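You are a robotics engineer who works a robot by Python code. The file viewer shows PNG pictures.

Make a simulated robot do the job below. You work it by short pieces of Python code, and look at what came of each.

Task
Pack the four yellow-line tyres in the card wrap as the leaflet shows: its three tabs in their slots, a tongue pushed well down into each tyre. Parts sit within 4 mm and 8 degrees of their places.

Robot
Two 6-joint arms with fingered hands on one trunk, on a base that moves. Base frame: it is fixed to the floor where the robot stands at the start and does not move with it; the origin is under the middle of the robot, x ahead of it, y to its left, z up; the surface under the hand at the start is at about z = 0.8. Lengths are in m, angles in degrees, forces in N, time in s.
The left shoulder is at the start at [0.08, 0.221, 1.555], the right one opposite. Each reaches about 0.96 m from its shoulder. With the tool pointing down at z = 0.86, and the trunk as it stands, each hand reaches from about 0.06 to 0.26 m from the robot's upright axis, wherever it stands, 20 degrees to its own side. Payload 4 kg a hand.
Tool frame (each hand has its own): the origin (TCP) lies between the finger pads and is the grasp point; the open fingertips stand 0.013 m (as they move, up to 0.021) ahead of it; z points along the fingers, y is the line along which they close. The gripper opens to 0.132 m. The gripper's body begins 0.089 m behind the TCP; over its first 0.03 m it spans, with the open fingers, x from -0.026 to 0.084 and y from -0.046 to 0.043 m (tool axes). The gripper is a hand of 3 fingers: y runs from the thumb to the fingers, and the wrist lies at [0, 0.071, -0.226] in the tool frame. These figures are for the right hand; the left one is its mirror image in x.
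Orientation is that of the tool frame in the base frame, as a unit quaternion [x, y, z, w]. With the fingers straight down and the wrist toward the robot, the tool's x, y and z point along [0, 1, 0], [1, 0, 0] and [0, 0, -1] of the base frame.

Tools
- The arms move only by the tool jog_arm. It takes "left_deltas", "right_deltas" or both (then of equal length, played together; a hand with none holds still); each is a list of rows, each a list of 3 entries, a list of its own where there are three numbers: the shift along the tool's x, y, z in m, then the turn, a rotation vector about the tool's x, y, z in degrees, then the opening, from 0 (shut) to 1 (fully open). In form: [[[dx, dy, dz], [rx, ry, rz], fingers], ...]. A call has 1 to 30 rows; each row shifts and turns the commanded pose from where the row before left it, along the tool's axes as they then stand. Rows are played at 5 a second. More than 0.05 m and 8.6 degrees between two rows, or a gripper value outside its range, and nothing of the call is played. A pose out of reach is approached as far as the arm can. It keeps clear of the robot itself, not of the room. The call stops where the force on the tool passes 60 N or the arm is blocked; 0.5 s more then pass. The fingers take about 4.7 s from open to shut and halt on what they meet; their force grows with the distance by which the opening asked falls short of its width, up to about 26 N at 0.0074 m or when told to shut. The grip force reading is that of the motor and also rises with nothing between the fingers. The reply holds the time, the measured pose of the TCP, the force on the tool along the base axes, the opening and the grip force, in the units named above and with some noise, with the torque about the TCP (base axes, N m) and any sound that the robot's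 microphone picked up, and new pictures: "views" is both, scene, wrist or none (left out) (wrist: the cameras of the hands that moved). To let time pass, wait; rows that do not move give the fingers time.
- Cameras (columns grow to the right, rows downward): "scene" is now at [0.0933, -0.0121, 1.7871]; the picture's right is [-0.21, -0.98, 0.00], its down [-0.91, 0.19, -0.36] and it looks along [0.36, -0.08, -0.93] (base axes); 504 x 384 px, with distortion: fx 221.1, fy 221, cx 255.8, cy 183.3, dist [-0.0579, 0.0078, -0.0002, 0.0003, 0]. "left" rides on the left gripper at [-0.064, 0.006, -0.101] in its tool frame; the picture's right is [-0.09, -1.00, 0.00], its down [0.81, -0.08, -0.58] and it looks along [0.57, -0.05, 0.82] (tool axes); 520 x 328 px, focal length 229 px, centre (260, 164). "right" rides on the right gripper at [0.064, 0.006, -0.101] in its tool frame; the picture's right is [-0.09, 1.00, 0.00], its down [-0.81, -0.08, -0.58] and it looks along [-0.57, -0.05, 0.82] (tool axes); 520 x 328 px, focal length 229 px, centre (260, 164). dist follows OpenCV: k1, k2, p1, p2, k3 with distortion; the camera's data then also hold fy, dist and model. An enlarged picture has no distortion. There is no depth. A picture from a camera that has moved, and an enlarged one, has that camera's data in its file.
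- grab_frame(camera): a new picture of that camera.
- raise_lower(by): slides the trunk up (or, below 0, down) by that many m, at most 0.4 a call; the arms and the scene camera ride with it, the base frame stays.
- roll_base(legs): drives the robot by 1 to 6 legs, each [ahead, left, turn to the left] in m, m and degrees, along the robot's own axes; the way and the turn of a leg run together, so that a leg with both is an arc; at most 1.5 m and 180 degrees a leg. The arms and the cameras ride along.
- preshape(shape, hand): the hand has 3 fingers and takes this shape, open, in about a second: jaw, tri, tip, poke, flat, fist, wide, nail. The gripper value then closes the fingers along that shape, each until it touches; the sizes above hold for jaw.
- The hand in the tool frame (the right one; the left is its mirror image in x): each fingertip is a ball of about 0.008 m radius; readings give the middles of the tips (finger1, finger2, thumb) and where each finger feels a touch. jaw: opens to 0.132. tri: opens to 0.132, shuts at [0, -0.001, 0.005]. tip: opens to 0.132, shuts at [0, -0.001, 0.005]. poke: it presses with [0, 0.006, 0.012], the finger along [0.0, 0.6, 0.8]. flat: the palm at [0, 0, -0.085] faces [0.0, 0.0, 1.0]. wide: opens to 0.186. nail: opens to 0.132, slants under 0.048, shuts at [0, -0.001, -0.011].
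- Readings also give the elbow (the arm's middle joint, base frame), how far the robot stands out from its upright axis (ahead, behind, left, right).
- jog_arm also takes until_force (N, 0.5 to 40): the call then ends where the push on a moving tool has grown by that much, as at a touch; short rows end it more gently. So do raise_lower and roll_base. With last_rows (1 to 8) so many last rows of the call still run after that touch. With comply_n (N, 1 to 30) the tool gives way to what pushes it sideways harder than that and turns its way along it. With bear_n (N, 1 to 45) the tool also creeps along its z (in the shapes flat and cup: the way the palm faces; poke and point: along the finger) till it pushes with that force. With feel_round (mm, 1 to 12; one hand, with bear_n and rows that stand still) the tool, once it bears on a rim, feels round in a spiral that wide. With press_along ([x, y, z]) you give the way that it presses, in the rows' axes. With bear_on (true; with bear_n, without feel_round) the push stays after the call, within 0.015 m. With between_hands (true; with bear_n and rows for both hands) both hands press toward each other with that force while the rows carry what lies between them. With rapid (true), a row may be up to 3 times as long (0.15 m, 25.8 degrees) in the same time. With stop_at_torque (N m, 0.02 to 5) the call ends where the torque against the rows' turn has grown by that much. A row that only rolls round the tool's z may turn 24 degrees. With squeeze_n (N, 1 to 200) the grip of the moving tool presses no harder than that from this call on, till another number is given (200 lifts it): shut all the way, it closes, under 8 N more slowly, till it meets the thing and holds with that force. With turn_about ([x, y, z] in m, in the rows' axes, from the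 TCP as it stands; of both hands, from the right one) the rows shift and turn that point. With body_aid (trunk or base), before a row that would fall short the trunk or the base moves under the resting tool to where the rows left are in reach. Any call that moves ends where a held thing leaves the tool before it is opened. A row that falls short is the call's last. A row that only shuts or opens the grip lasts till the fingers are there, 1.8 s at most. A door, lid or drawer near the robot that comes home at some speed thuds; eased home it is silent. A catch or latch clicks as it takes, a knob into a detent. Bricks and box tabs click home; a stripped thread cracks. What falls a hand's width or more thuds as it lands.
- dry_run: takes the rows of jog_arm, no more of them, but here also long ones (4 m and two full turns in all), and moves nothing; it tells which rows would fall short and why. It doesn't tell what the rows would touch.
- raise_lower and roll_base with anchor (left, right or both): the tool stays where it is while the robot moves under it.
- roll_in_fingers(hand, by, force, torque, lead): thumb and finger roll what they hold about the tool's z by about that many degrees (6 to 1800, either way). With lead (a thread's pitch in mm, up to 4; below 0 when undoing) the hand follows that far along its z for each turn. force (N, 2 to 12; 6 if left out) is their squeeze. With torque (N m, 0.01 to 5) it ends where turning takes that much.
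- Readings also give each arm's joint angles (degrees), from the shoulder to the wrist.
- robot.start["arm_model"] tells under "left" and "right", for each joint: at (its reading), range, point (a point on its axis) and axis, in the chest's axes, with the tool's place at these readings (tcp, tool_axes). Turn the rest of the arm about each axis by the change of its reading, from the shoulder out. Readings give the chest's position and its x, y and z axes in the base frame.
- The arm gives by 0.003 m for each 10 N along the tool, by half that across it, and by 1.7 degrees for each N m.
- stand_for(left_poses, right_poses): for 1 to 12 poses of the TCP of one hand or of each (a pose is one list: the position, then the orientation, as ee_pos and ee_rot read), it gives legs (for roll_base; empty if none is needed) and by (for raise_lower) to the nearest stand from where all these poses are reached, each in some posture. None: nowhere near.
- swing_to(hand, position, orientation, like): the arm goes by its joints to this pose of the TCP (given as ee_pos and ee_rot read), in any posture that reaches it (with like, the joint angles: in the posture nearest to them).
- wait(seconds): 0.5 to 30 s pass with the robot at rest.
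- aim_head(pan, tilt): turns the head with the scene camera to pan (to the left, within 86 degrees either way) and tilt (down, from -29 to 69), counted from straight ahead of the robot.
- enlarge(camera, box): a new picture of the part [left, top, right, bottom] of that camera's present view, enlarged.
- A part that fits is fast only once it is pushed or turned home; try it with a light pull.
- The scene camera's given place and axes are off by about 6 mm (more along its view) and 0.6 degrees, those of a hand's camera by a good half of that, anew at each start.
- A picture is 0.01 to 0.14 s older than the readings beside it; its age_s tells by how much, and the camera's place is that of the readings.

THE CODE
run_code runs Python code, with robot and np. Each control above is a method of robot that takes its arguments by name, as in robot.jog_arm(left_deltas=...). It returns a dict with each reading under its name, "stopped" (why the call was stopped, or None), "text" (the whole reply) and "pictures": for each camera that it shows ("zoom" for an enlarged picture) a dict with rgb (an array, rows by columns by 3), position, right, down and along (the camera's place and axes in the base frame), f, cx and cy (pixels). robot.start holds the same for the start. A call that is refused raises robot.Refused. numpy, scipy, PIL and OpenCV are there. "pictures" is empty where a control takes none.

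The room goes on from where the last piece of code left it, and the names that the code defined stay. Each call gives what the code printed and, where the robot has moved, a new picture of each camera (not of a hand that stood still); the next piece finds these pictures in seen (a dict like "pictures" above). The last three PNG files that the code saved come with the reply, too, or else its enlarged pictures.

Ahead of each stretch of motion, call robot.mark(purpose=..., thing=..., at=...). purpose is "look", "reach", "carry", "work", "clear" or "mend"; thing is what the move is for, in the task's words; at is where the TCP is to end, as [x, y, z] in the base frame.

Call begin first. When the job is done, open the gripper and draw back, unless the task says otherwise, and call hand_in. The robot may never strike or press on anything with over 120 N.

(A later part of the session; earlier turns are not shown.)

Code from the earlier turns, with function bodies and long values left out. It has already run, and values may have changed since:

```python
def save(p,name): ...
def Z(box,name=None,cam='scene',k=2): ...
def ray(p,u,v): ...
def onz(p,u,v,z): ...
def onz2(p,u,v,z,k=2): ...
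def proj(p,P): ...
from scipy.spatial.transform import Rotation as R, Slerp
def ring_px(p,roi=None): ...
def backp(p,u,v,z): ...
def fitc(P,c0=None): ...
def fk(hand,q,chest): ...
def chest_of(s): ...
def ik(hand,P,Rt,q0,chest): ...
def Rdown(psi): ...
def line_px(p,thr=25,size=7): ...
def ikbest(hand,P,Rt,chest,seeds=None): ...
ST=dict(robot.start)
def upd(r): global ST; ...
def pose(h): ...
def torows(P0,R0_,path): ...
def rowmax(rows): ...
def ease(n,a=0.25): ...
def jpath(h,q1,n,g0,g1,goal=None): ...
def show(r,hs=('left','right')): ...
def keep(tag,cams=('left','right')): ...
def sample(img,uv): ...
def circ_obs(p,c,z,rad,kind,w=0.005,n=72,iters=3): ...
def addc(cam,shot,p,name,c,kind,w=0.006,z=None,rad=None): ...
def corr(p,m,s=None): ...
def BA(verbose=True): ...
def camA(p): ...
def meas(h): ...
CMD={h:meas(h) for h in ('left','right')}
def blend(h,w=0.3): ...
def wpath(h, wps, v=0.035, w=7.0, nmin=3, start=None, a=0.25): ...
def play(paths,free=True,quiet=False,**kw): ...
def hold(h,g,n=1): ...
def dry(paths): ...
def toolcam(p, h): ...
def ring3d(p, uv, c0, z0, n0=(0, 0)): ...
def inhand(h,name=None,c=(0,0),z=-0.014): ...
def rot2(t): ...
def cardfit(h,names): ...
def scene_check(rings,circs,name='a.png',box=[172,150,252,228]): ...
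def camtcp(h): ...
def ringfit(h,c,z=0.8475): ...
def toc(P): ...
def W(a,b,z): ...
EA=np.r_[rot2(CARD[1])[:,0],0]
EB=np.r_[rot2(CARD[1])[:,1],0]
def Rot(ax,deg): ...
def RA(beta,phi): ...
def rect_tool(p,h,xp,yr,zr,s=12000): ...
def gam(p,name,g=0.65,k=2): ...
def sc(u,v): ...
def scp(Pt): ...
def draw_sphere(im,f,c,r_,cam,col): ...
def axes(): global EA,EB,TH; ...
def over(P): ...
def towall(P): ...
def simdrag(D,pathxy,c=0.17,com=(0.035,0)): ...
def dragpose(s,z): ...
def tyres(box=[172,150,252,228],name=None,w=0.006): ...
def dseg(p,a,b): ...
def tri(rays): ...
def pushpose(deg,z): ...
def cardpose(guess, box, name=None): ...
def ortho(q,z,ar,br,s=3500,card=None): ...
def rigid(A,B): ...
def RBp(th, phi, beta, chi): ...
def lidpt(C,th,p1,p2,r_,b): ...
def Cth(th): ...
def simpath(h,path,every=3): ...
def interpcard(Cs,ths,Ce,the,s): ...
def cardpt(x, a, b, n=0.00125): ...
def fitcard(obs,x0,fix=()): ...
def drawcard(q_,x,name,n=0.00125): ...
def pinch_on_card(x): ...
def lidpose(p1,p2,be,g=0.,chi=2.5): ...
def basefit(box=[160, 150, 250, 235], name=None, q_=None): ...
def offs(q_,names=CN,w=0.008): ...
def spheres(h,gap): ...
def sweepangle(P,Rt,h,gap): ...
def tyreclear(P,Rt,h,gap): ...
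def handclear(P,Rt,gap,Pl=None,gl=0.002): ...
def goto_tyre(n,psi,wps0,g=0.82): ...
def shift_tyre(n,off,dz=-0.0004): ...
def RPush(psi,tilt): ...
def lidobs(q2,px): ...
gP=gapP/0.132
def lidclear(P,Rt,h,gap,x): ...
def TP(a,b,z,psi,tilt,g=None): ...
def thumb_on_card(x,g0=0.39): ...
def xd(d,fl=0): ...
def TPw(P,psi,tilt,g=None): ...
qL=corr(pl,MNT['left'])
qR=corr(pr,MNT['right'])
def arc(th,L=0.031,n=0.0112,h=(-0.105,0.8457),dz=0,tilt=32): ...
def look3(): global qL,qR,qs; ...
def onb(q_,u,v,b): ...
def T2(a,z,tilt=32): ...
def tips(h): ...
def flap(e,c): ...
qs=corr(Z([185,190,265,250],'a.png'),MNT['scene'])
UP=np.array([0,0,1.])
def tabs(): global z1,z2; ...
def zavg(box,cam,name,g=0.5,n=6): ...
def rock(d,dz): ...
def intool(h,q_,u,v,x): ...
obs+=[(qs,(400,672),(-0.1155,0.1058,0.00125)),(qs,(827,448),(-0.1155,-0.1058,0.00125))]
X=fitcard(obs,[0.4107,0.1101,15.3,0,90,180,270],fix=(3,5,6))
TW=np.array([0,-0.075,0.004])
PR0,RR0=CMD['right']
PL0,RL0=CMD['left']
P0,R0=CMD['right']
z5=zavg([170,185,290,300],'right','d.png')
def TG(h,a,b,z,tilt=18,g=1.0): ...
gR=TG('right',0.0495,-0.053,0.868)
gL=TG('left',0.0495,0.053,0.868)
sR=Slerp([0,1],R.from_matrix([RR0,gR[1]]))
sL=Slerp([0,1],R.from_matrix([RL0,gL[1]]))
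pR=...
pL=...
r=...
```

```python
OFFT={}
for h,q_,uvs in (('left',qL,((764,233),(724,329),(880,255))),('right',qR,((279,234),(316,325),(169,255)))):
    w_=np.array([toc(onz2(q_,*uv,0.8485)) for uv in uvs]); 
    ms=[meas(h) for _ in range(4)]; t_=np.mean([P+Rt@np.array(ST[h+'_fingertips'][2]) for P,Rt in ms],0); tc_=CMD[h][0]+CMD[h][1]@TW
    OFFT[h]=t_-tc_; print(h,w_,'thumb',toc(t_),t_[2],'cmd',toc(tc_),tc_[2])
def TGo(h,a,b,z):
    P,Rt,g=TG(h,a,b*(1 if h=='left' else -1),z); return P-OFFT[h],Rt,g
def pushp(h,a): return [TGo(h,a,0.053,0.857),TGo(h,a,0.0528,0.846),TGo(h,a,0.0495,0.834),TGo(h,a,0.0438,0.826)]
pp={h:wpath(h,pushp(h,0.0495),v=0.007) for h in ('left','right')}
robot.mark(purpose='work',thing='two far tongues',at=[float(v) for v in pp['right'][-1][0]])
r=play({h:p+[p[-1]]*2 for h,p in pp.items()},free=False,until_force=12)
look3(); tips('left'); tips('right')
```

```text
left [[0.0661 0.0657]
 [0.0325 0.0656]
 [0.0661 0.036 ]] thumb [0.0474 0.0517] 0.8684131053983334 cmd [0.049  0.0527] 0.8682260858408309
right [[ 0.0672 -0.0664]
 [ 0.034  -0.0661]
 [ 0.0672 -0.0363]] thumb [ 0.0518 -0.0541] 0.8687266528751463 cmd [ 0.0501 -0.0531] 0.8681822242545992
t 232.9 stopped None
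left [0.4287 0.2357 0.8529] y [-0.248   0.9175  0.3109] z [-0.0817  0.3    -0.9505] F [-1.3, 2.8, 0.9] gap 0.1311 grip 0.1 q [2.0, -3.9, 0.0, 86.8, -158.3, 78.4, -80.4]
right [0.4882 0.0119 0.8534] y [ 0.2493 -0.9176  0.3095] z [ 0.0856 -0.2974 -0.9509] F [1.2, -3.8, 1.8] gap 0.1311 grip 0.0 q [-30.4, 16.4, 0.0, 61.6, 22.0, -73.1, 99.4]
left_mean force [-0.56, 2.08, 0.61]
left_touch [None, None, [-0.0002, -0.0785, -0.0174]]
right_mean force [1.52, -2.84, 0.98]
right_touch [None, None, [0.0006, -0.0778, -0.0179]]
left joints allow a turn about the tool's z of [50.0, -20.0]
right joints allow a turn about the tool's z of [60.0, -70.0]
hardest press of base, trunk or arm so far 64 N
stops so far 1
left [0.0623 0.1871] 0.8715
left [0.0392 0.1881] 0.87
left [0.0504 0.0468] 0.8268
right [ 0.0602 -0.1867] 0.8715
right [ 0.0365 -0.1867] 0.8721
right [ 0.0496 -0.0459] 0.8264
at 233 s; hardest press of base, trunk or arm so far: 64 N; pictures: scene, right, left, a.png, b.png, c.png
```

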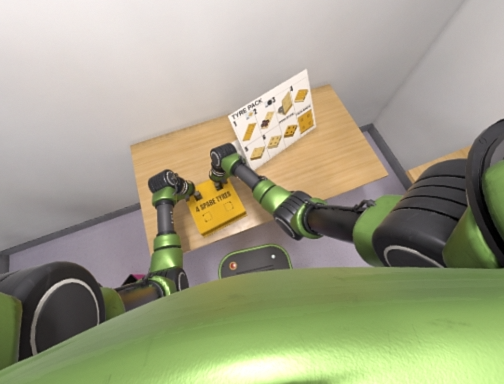

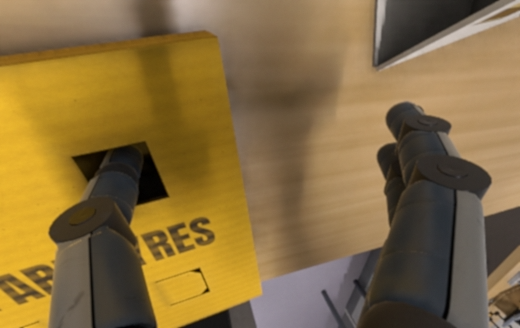

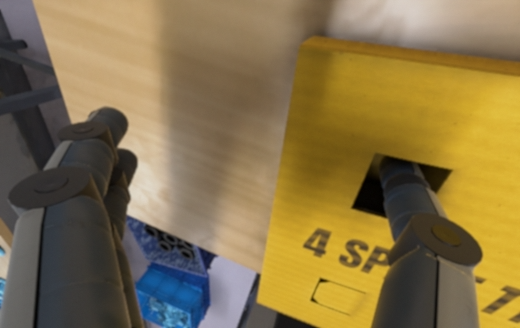

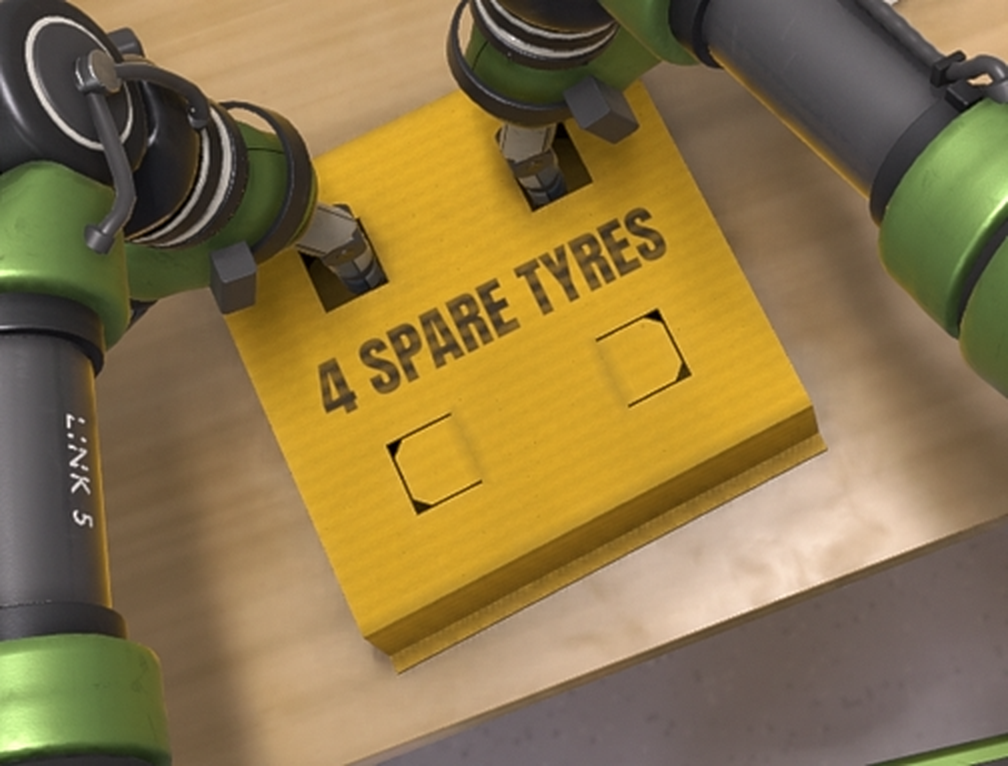

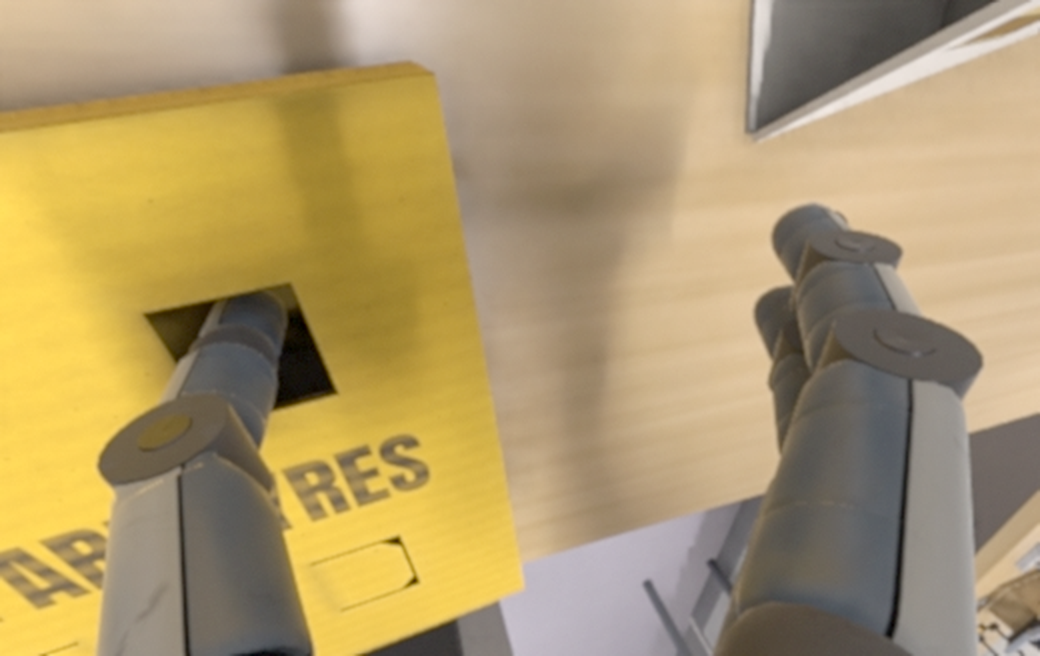

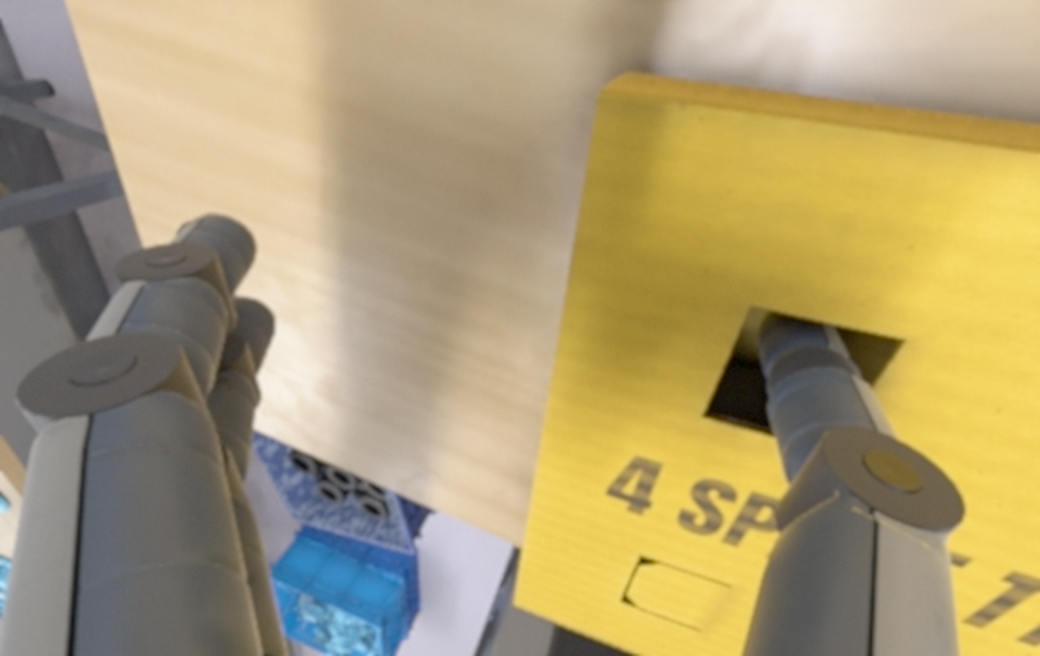

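```python
def TGo(h,a,b,z,tilt=10):
    P,Rt,g=TG(h,a,b*(1 if h=='left' else -1),z,tilt); return P-0.6*OFFT[h],Rt,g
H=('left','right')
pp={h:wpath(h,[TGo(h,0.0495,0.0405,0.8258)],v=0.007,w=3) for h in H}
robot.mark(purpose='work',thing='two far tongues',at=[float(v) for v in pp['right'][-1][0]])
r=play(pp,free=False); tips('left'); tips('right')
if r['stopped'] is None:
    pp={h:wpath(h,[TGo(h,0.0495,0.048,0.838),TGo(h,0.0485,0.051,0.860),TGo(h,0.03,0.053,0.872),TGo(h,-0.035,0.053,0.873),TGo(h,-0.052,0.053,0.865)],v=0.013) for h in H}
    robot.mark(purpose='reach',thing='two near tongues',at=[float(v) for v in pp['right'][-1][0]])
    r=play(pp)
    look3(); tips('left'); tips('right')
```

```text
t 234.4 stopped None
left [0.4283 0.2354 0.8428] y [-0.2606  0.9488  0.1786] z [-0.0454  0.1728 -0.9839] F [-1.5, 5.5, -0.9] gap 0.1307 grip 0.0 q [7.3, -4.5, 0.0, 85.3, -150.0, 77.7, -87.5]
right [0.4888 0.0133 0.842 ] y [ 0.2606 -0.9488  0.1786] z [ 0.0454 -0.1728 -0.9839] F [0.4, -6.2, -1.4] gap 0.1305 grip 0.0 q [-26.5, 16.0, 0.0, 60.1, 30.6, -72.4, 92.5]
left_touch [None, None, [0.0004, -0.0777, -0.0177]]
right_touch [None, None, [-0.0006, -0.0779, -0.0177]]
left joints allow a turn about the tool's z of [60.0, -40.0]
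right joints allow a turn about the tool's z of [60.0, -70.0]
hardest press of base, trunk or arm so far 64 N
stops so far 1
left [0.0615 0.1895] 0.8513
left [0.0384 0.1902] 0.8496
left [0.0502 0.0443] 0.826
right [ 0.0608 -0.1875] 0.8506
right [ 0.0371 -0.1876] 0.8513
right [ 0.0499 -0.042 ] 0.8248
t 238.0 stopped None
left [0.3286 0.2205 0.8801] y [-0.2605  0.9491  0.1769] z [-0.0471  0.1706 -0.9842] F [-0.4, -1.2, -0.8] gap 0.1319 grip 0.1 q [6.7, -20.8, 0.0, 106.0, -150.2, 81.3, -84.9]
right [ 0.3955 -0.0237  0.8826] y [ 0.2604 -0.9495  0.1753] z [ 0.0488 -0.1683 -0.9845] F [0.3, 0.2, -0.4] gap 0.1304 grip 0.1 q [-27.6, -2.3, 0.0, 89.5, 29.5, -81.5, 99.2]
left joints allow a turn about the tool's z of [50.0, -40.0]
right joints allow a turn about the tool's z of [60.0, -60.0]
hardest press of base, trunk or arm so far 64 N
stops so far 1
left [-0.039   0.2007] 0.8895
left [-0.0621  0.2013] 0.8878
left [-0.05    0.0539] 0.8645
right [-0.0391 -0.1994] 0.8898
right [-0.0628 -0.1995] 0.8904
right [-0.0511 -0.0534] 0.8649
at 238 s; hardest press of base, trunk or arm so far: 64 N; pictures: scene, right, left, a.png, b.png, c.png
```

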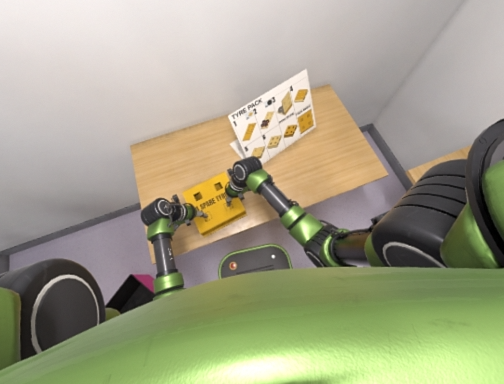

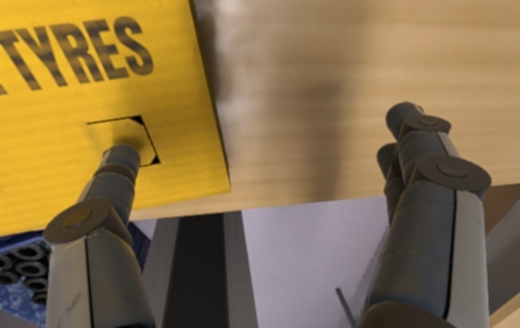

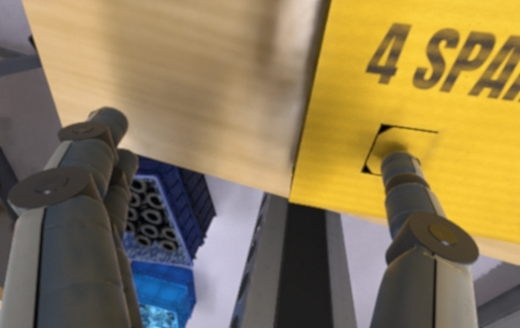

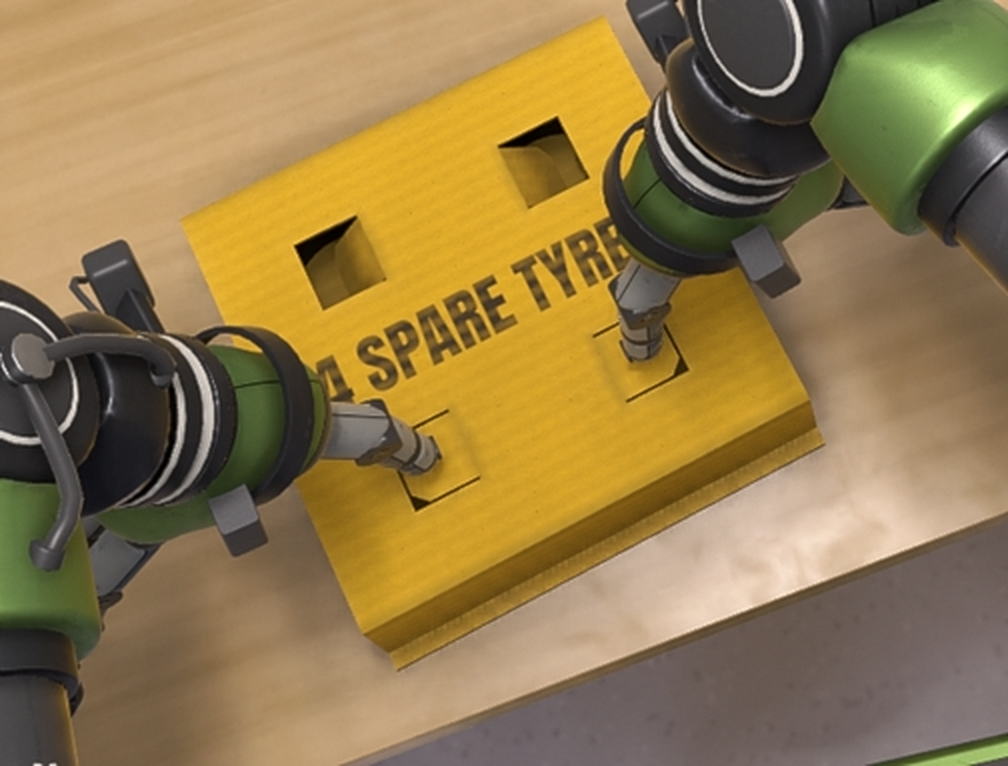

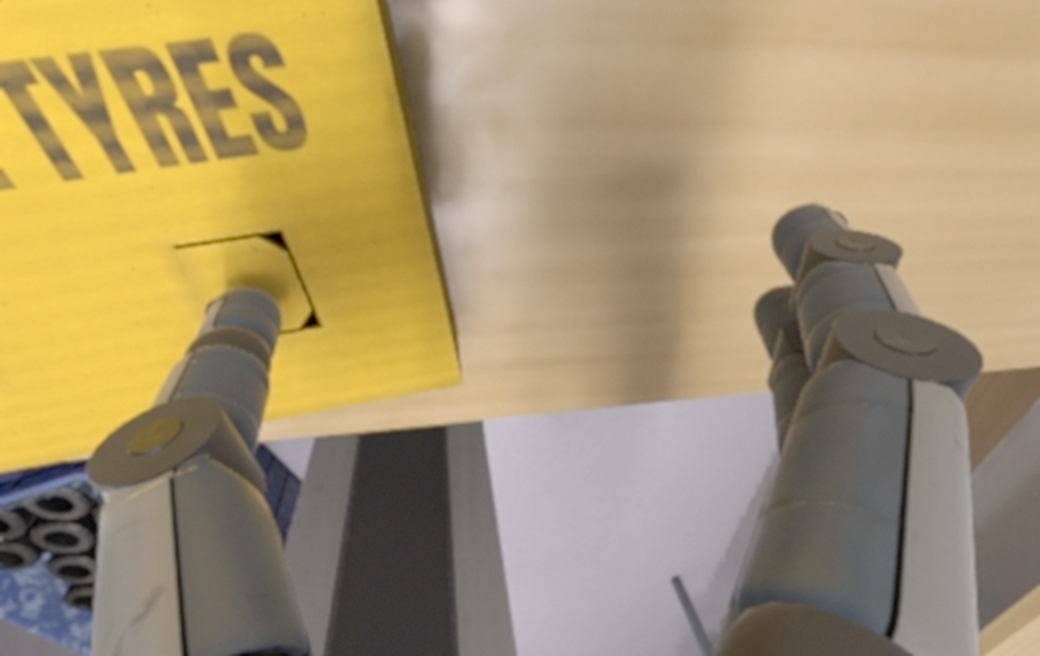

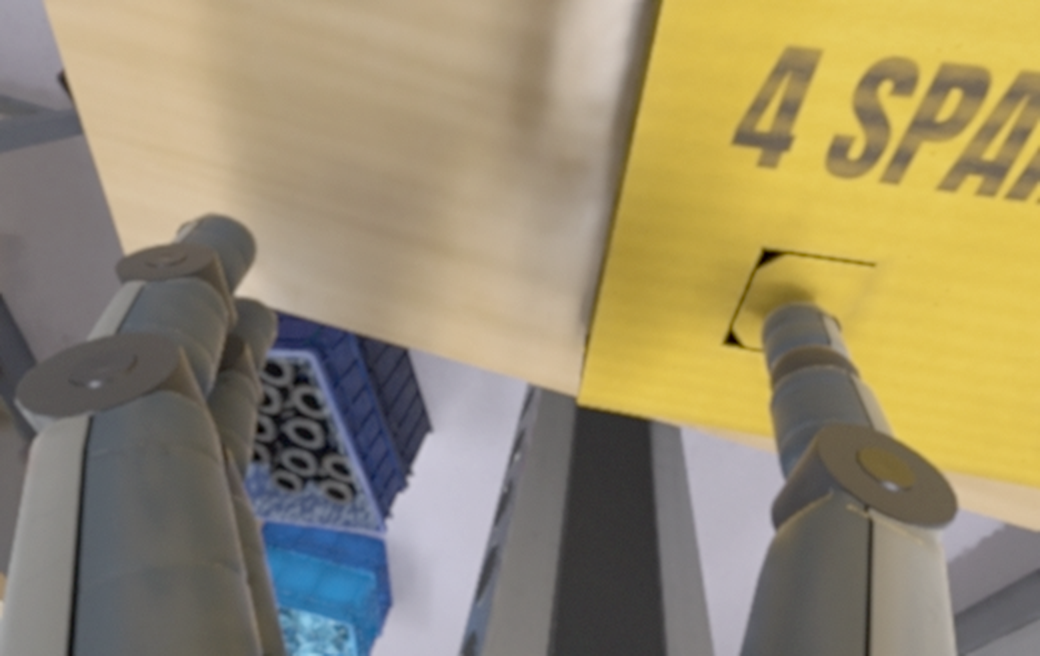

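```python
zs=zavg([192,178,228,202],'scene','a.png',g=0.6,n=8)
for h,q_,uvs in (('left',qL,((763,249),(723,346),(876,264))),('right',qR,((283,230),(321,326),(174,247)))):
    w_=np.array([toc(onz2(q_,*uv,0.8485)) for uv in uvs]); 
    ms=[meas(h) for _ in range(4)]; t_=np.mean([P+Rt@np.array(ST[h+'_fingertips'][2]) for P,Rt in ms],0); tc_=CMD[h][0]+CMD[h][1]@TW
    OFFT[h]=t_-tc_; print(h,w_,'thumb',toc(t_),t_[2],'cmd',toc(tc_),tc_[2])
for s in (1,-1):
    for th in (50,60,70,80):
        t=np.radians(th); print(s,th,[ (proj(zs,W(a_,s*(0.035+0.0295*np.cos(t)+0.0013*np.sin(t))+0.0004,0.8472-0.0295*np.sin(t)+0.0013*np.cos(t)))*2).round() for a_ in (0.0605,0.04)])
```

```text
left [[-0.0351  0.0647]
 [-0.0692  0.0642]
 [-0.0344  0.0351]] thumb [-0.05    0.0539] 0.8645228031206035 cmd [-0.0508  0.0538] 0.8647002522212592
right [[-0.0324 -0.0674]
 [-0.0658 -0.0671]
 [-0.0327 -0.0376]] thumb [-0.0511 -0.0534] 0.8649385359267313 cmd [-0.0523 -0.0526] 0.8646677486186543
1 50 [array([162., 566.]), array([209., 671.])]
1 60 [array([189., 561.]), array([237., 666.])]
1 70 [array([218., 553.]), array([266., 658.])]
1 80 [array([248., 543.]), array([296., 647.])]
-1 50 [array([767., 273.]), array([818., 374.])]
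-1 60 [array([748., 290.]), array([799., 391.])]
-1 70 [array([726., 307.]), array([777., 408.])]
-1 80 [array([701., 323.]), array([751., 424.])]
at 238 s; hardest press of base, trunk or arm so far: 64 N; pictures: a.png
```

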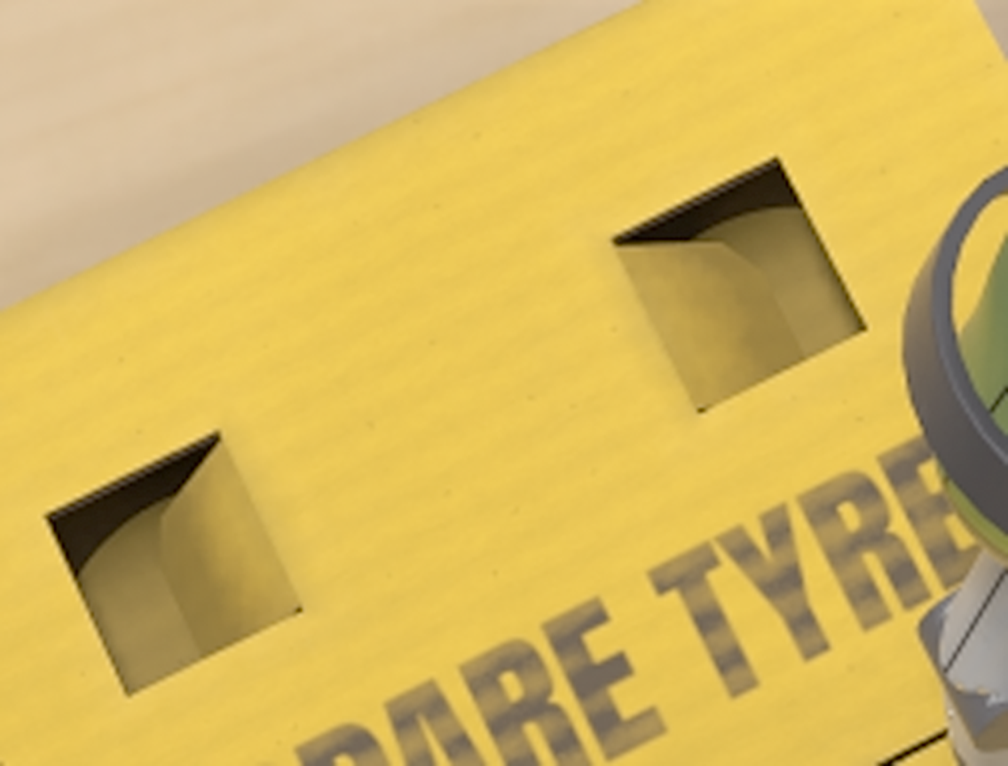

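```python
zl=zavg([225,62,325,172],'scene','a.png',g=1.0,n=4)
zl2=zavg([275,102,320,146],'scene','b.png',g=0.9,n=8)
```

```text
at 238 s; hardest press of base, trunk or arm so far: 64 N; pictures: a.png, b.png
```

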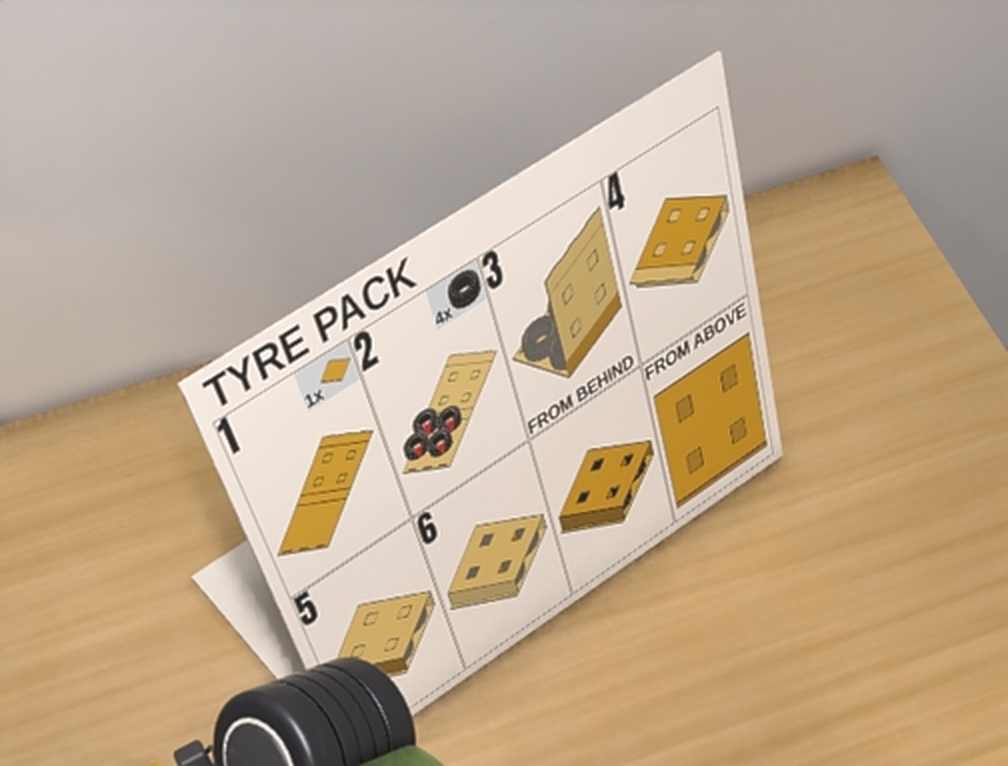

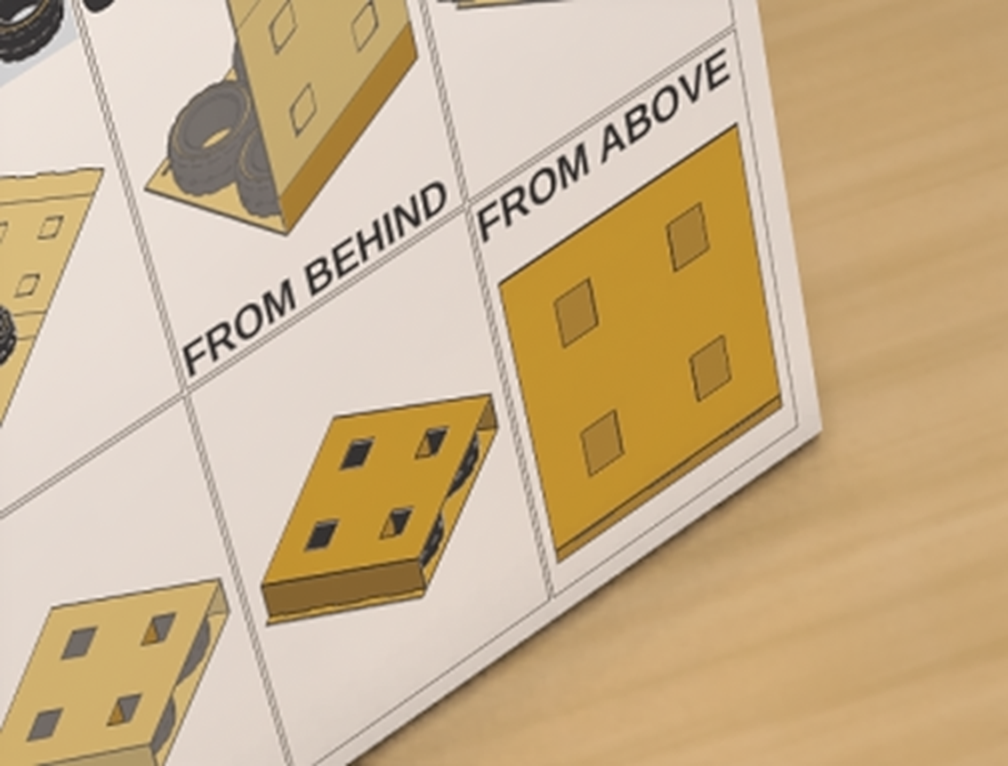

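```python
def TGo(h,a,b,z,tilt=10):
    P,Rt,g=TG(h,a,b*(1 if h=='left' else -1),z,tilt); return P-0.6*OFFT[h],Rt,g
aN=-0.051
pp={h:wpath(h,[TGo(h,aN,0.053,0.856),TGo(h,aN,0.0525,0.846),TGo(h,aN,0.049,0.834,9),TGo(h,aN,0.044,0.827,7.5),TGo(h,aN,0.0392,0.8255,6)],v=0.006,w=3) for h in H}
robot.mark(purpose='work',thing='two near tongues',at=[float(v) for v in pp['right'][-1][0]])
r=play({h:p+[p[-1]]*2 for h,p in pp.items()},free=False,until_force=15)
r=upd(robot.wait(seconds=3)); show(r)
look3(); tips('left'); tips('right')
```

```text
t 241.0 stopped None
left [0.3301 0.2078 0.8378] y [-0.2664  0.9581  0.1051] z [-0.0299  0.1008 -0.9945] F [-1.6, 3.5, 1.0] gap 0.1319 grip 0.2 q [7.8, -19.1, 0.0, 96.7, -145.2, 75.4, -90.6]
right [ 0.3925 -0.0136  0.8365] y [ 0.2621 -0.9592  0.1056] z [ 0.0336 -0.1002 -0.9944] F [1.3, -3.2, 0.6] gap 0.1317 grip 0.1 q [-26.9, -0.7, 0.0, 79.7, 34.5, -74.3, 93.1]
left_mean force [-0.86, 2.71, 0.78]
left_touch [None, None, [-0.0003, -0.0779, -0.0157]]
right_mean force [1.31, -3.46, 1.29]
right_touch [None, None, [0.0002, -0.0783, -0.0171]]
left joints allow a turn about the tool's z of [70.0, -50.0]
right joints allow a turn about the tool's z of [60.0, -280.0]
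hardest press of base, trunk or arm so far 64 N
stops so far 1
t 244.1 stopped None
left [0.33   0.2082 0.8376] y [-0.2663  0.9581  0.1054] z [-0.0319  0.1005 -0.9944] F [-2.0, 5.5, 0.3] gap 0.1319 grip 0.1 q [7.9, -19.2, 0.0, 96.7, -145.2, 75.4, -90.7]
right [ 0.3922 -0.0128  0.8364] y [ 0.2586 -0.9605  0.1031] z [ 0.0292 -0.0989 -0.9947] F [3.0, -4.8, -0.4] gap 0.1298 grip 0.0 q [-26.8, -0.8, 0.0, 79.7, 34.7, -74.2, 93.1]
left_mean force [-1.48, 4.17, 0.73]
left_touch [None, None, [0.0002, -0.0782, -0.0154]]
right_mean force [2.23, -4.42, 0.96]
right_touch [None, None, [0.0004, -0.0782, -0.0174]]
hardest press of base, trunk or arm so far 64 N
stops so far 1
left [-0.0407  0.1891] 0.8407
left [-0.0638  0.1896] 0.8391
left [-0.0521  0.0406] 0.8257
right [-0.0393 -0.1885] 0.8395
right [-0.063  -0.1885] 0.8401
right [-0.0504 -0.0425] 0.8248
at 244 s; hardest press of base, trunk or arm so far: 64 N; pictures: scene, right, left, a.png, b.png, c.png
```

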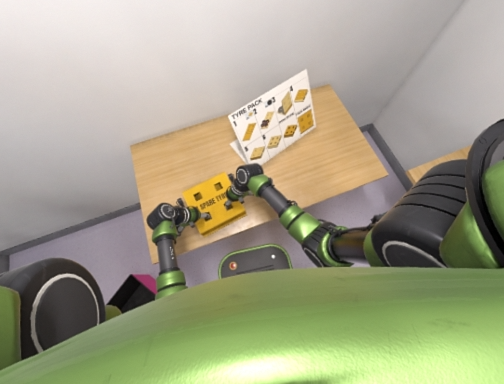

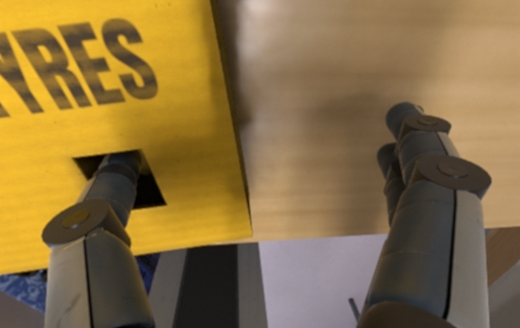

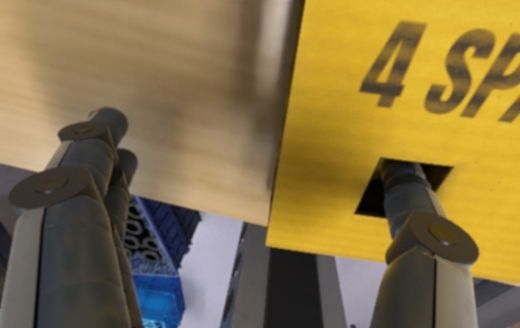

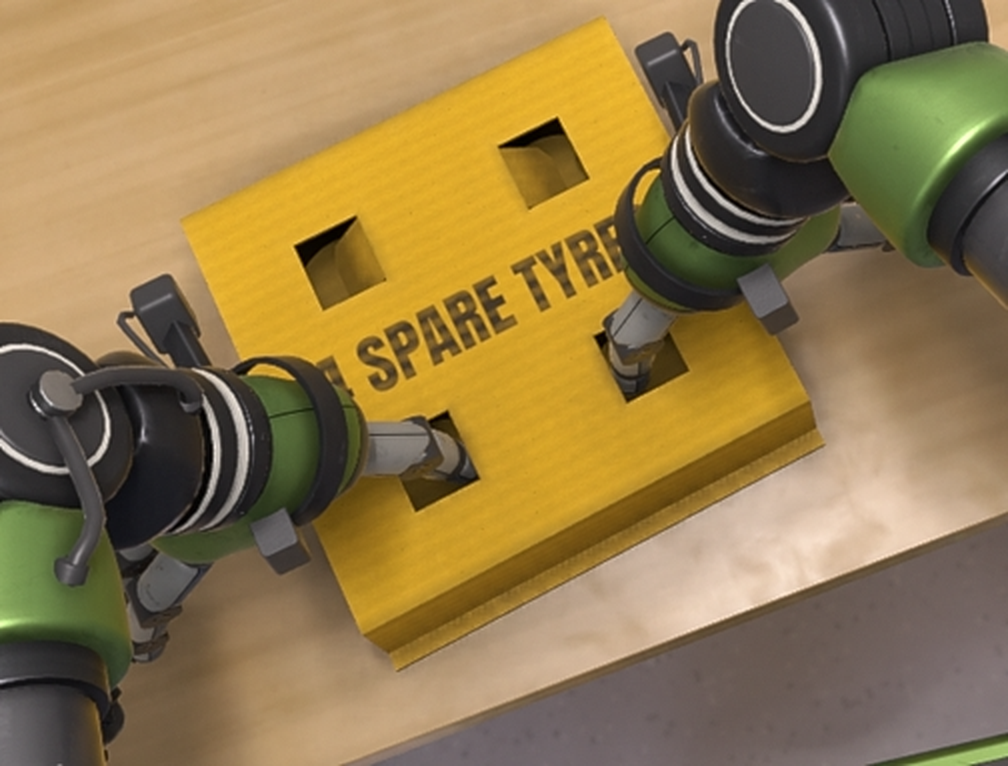

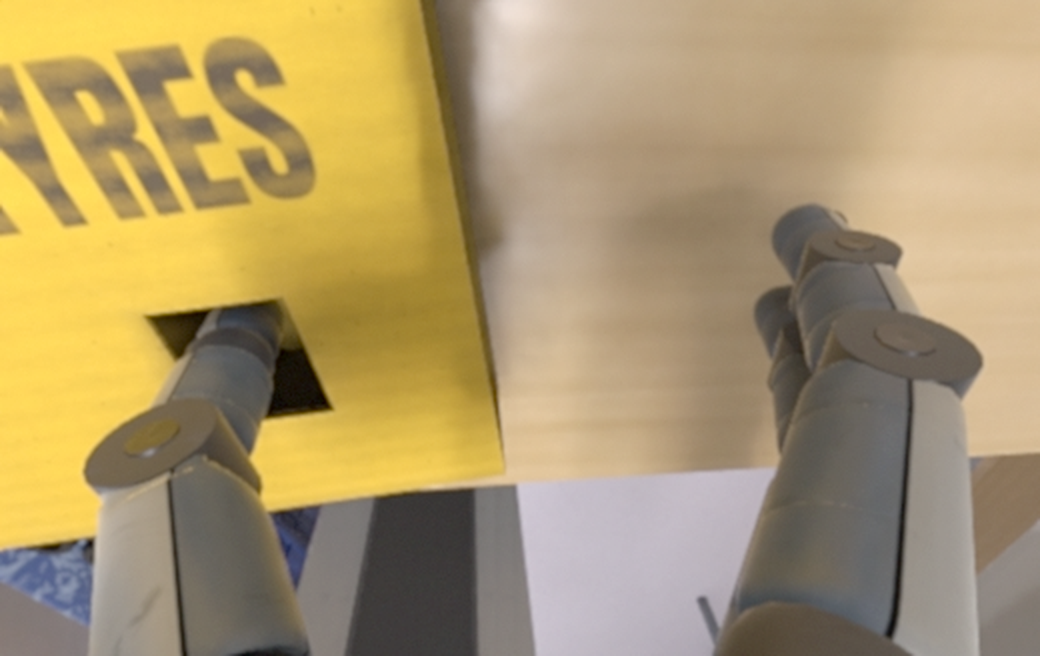

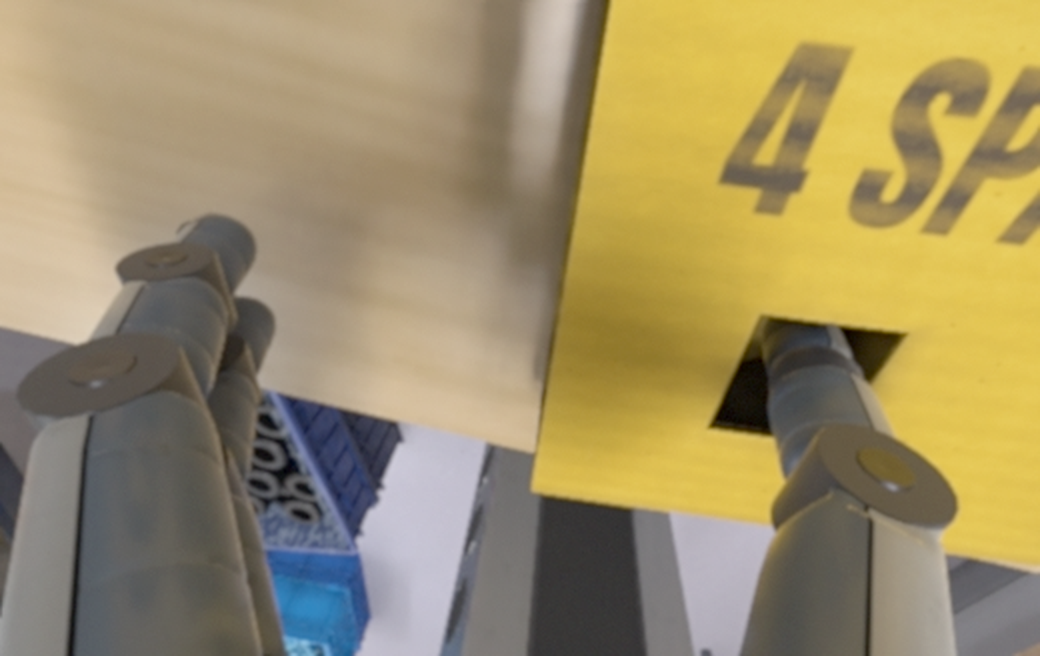

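```python
zs=zavg([192,178,228,202],'scene','a.png',g=0.5,n=12)
zn=zavg([200,195,236,219],'scene','b.png',g=0.5,n=12)
zL=zavg([345,140,465,230],'left','c.png',g=0.35,n=12)
```

```text
at 244 s; hardest press of base, trunk or arm so far: 64 N; pictures: a.png, b.png, c.png
```

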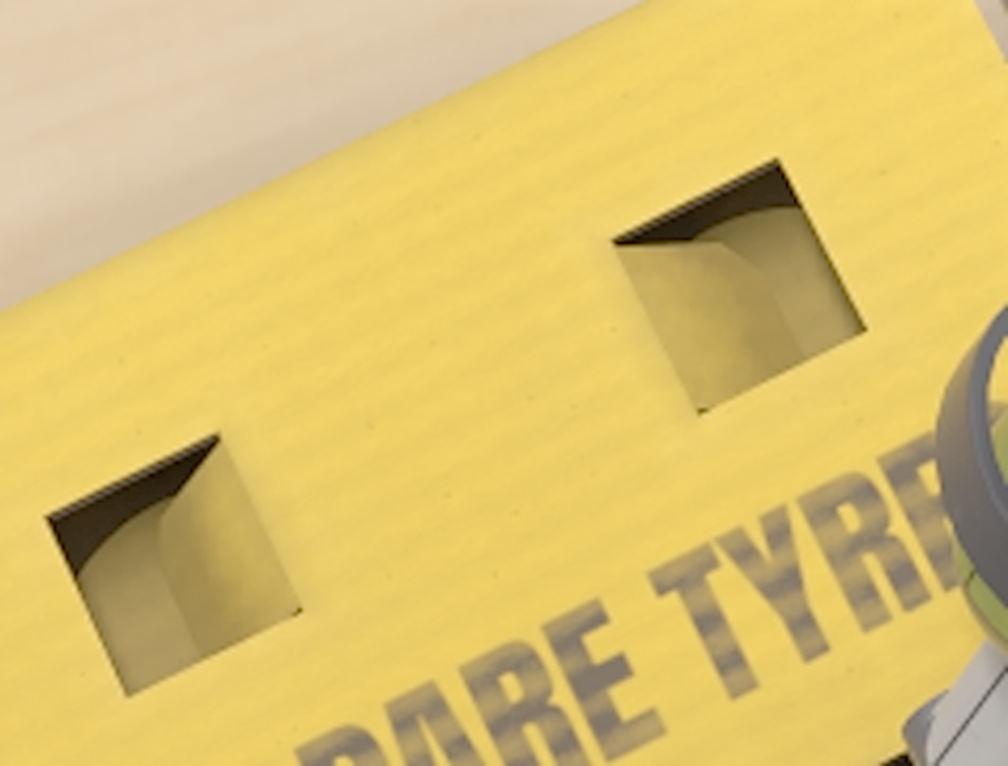

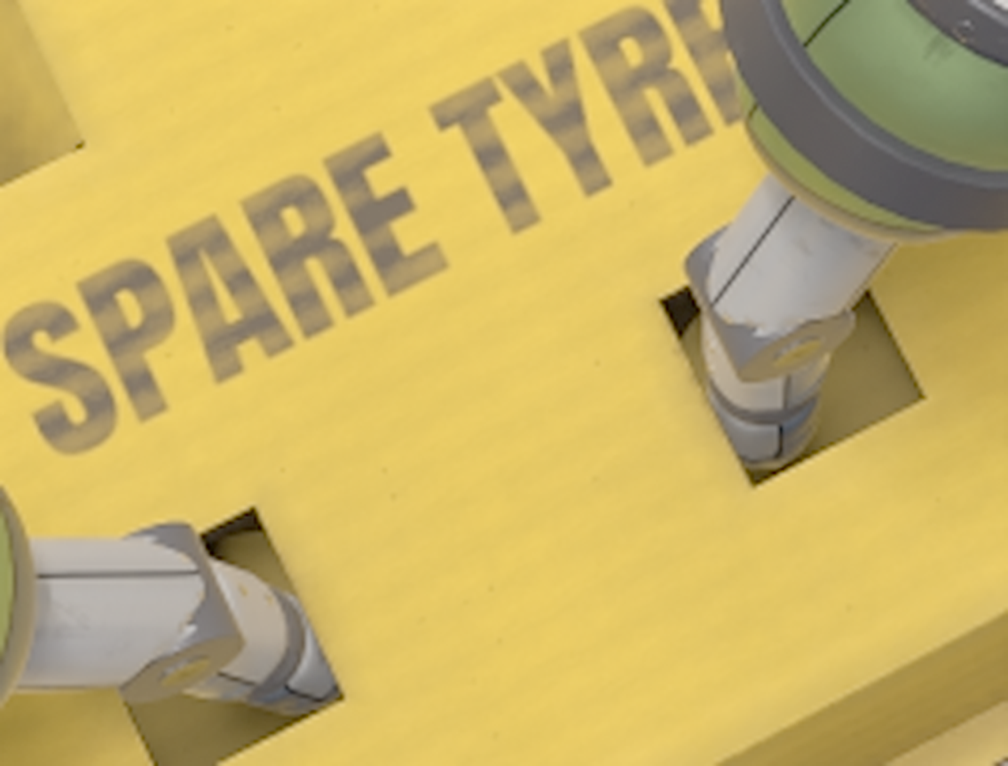

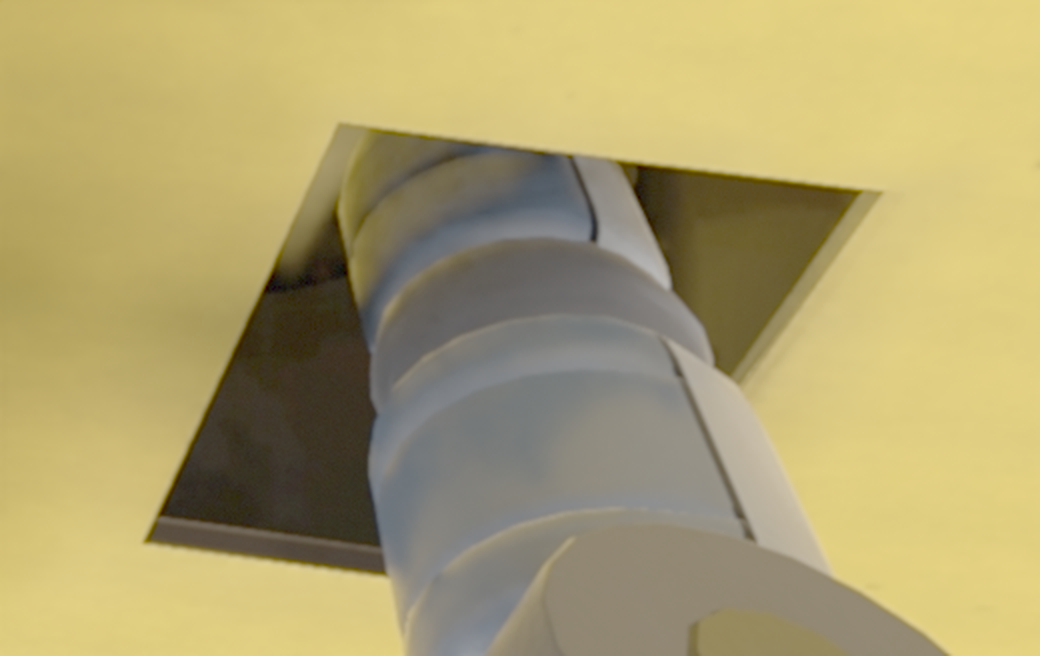

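```python
pp={h:wpath(h,[TGo(h,aN,0.0475,0.838,6),TGo(h,aN,0.051,0.860,6),TGo(h,aN+0.004,0.07,0.882,5)],v=0.013) for h in H}
robot.mark(purpose='clear',thing='two near tongues',at=[float(v) for v in pp['right'][-1][0]])
r=play(pp)
zs=zavg([192,178,228,202],'scene','a.png',g=0.5,n=12)
zn=zavg([200,197,236,221],'scene','b.png',g=0.5,n=12)
pl=robot.grab_frame(camera='left')['pictures']['left']; gam(pl,'c.png')
```

```text
t 247.0 stopped None
left [0.3258 0.2381 0.8923] y [-0.2647  0.9602  0.089 ] z [-0.0257  0.0852 -0.996 ] F [-0.2, 0.0, 0.3] gap 0.1318 grip 0.0 q [15.9, -20.8, 0.0, 107.2, -145.0, 87.3, -92.2]
right [ 0.4035 -0.0407  0.8908] y [ 0.2628 -0.9612  0.0833] z [ 0.0268 -0.0791 -0.9965] F [0.3, 0.2, -0.5] gap 0.1303 grip 0.1 q [-21.4, -3.0, 0.0, 91.3, 35.0, -85.0, 93.7]
left joints allow a turn about the tool's z of [50.0, -50.0]
right joints allow a turn about the tool's z of [60.0, -50.0]
hardest press of base, trunk or arm so far 64 N
stops so far 1
at 247 s; hardest press of base, trunk or arm so far: 64 N; pictures: scene, right, left, a.png, b.png, c.png
```

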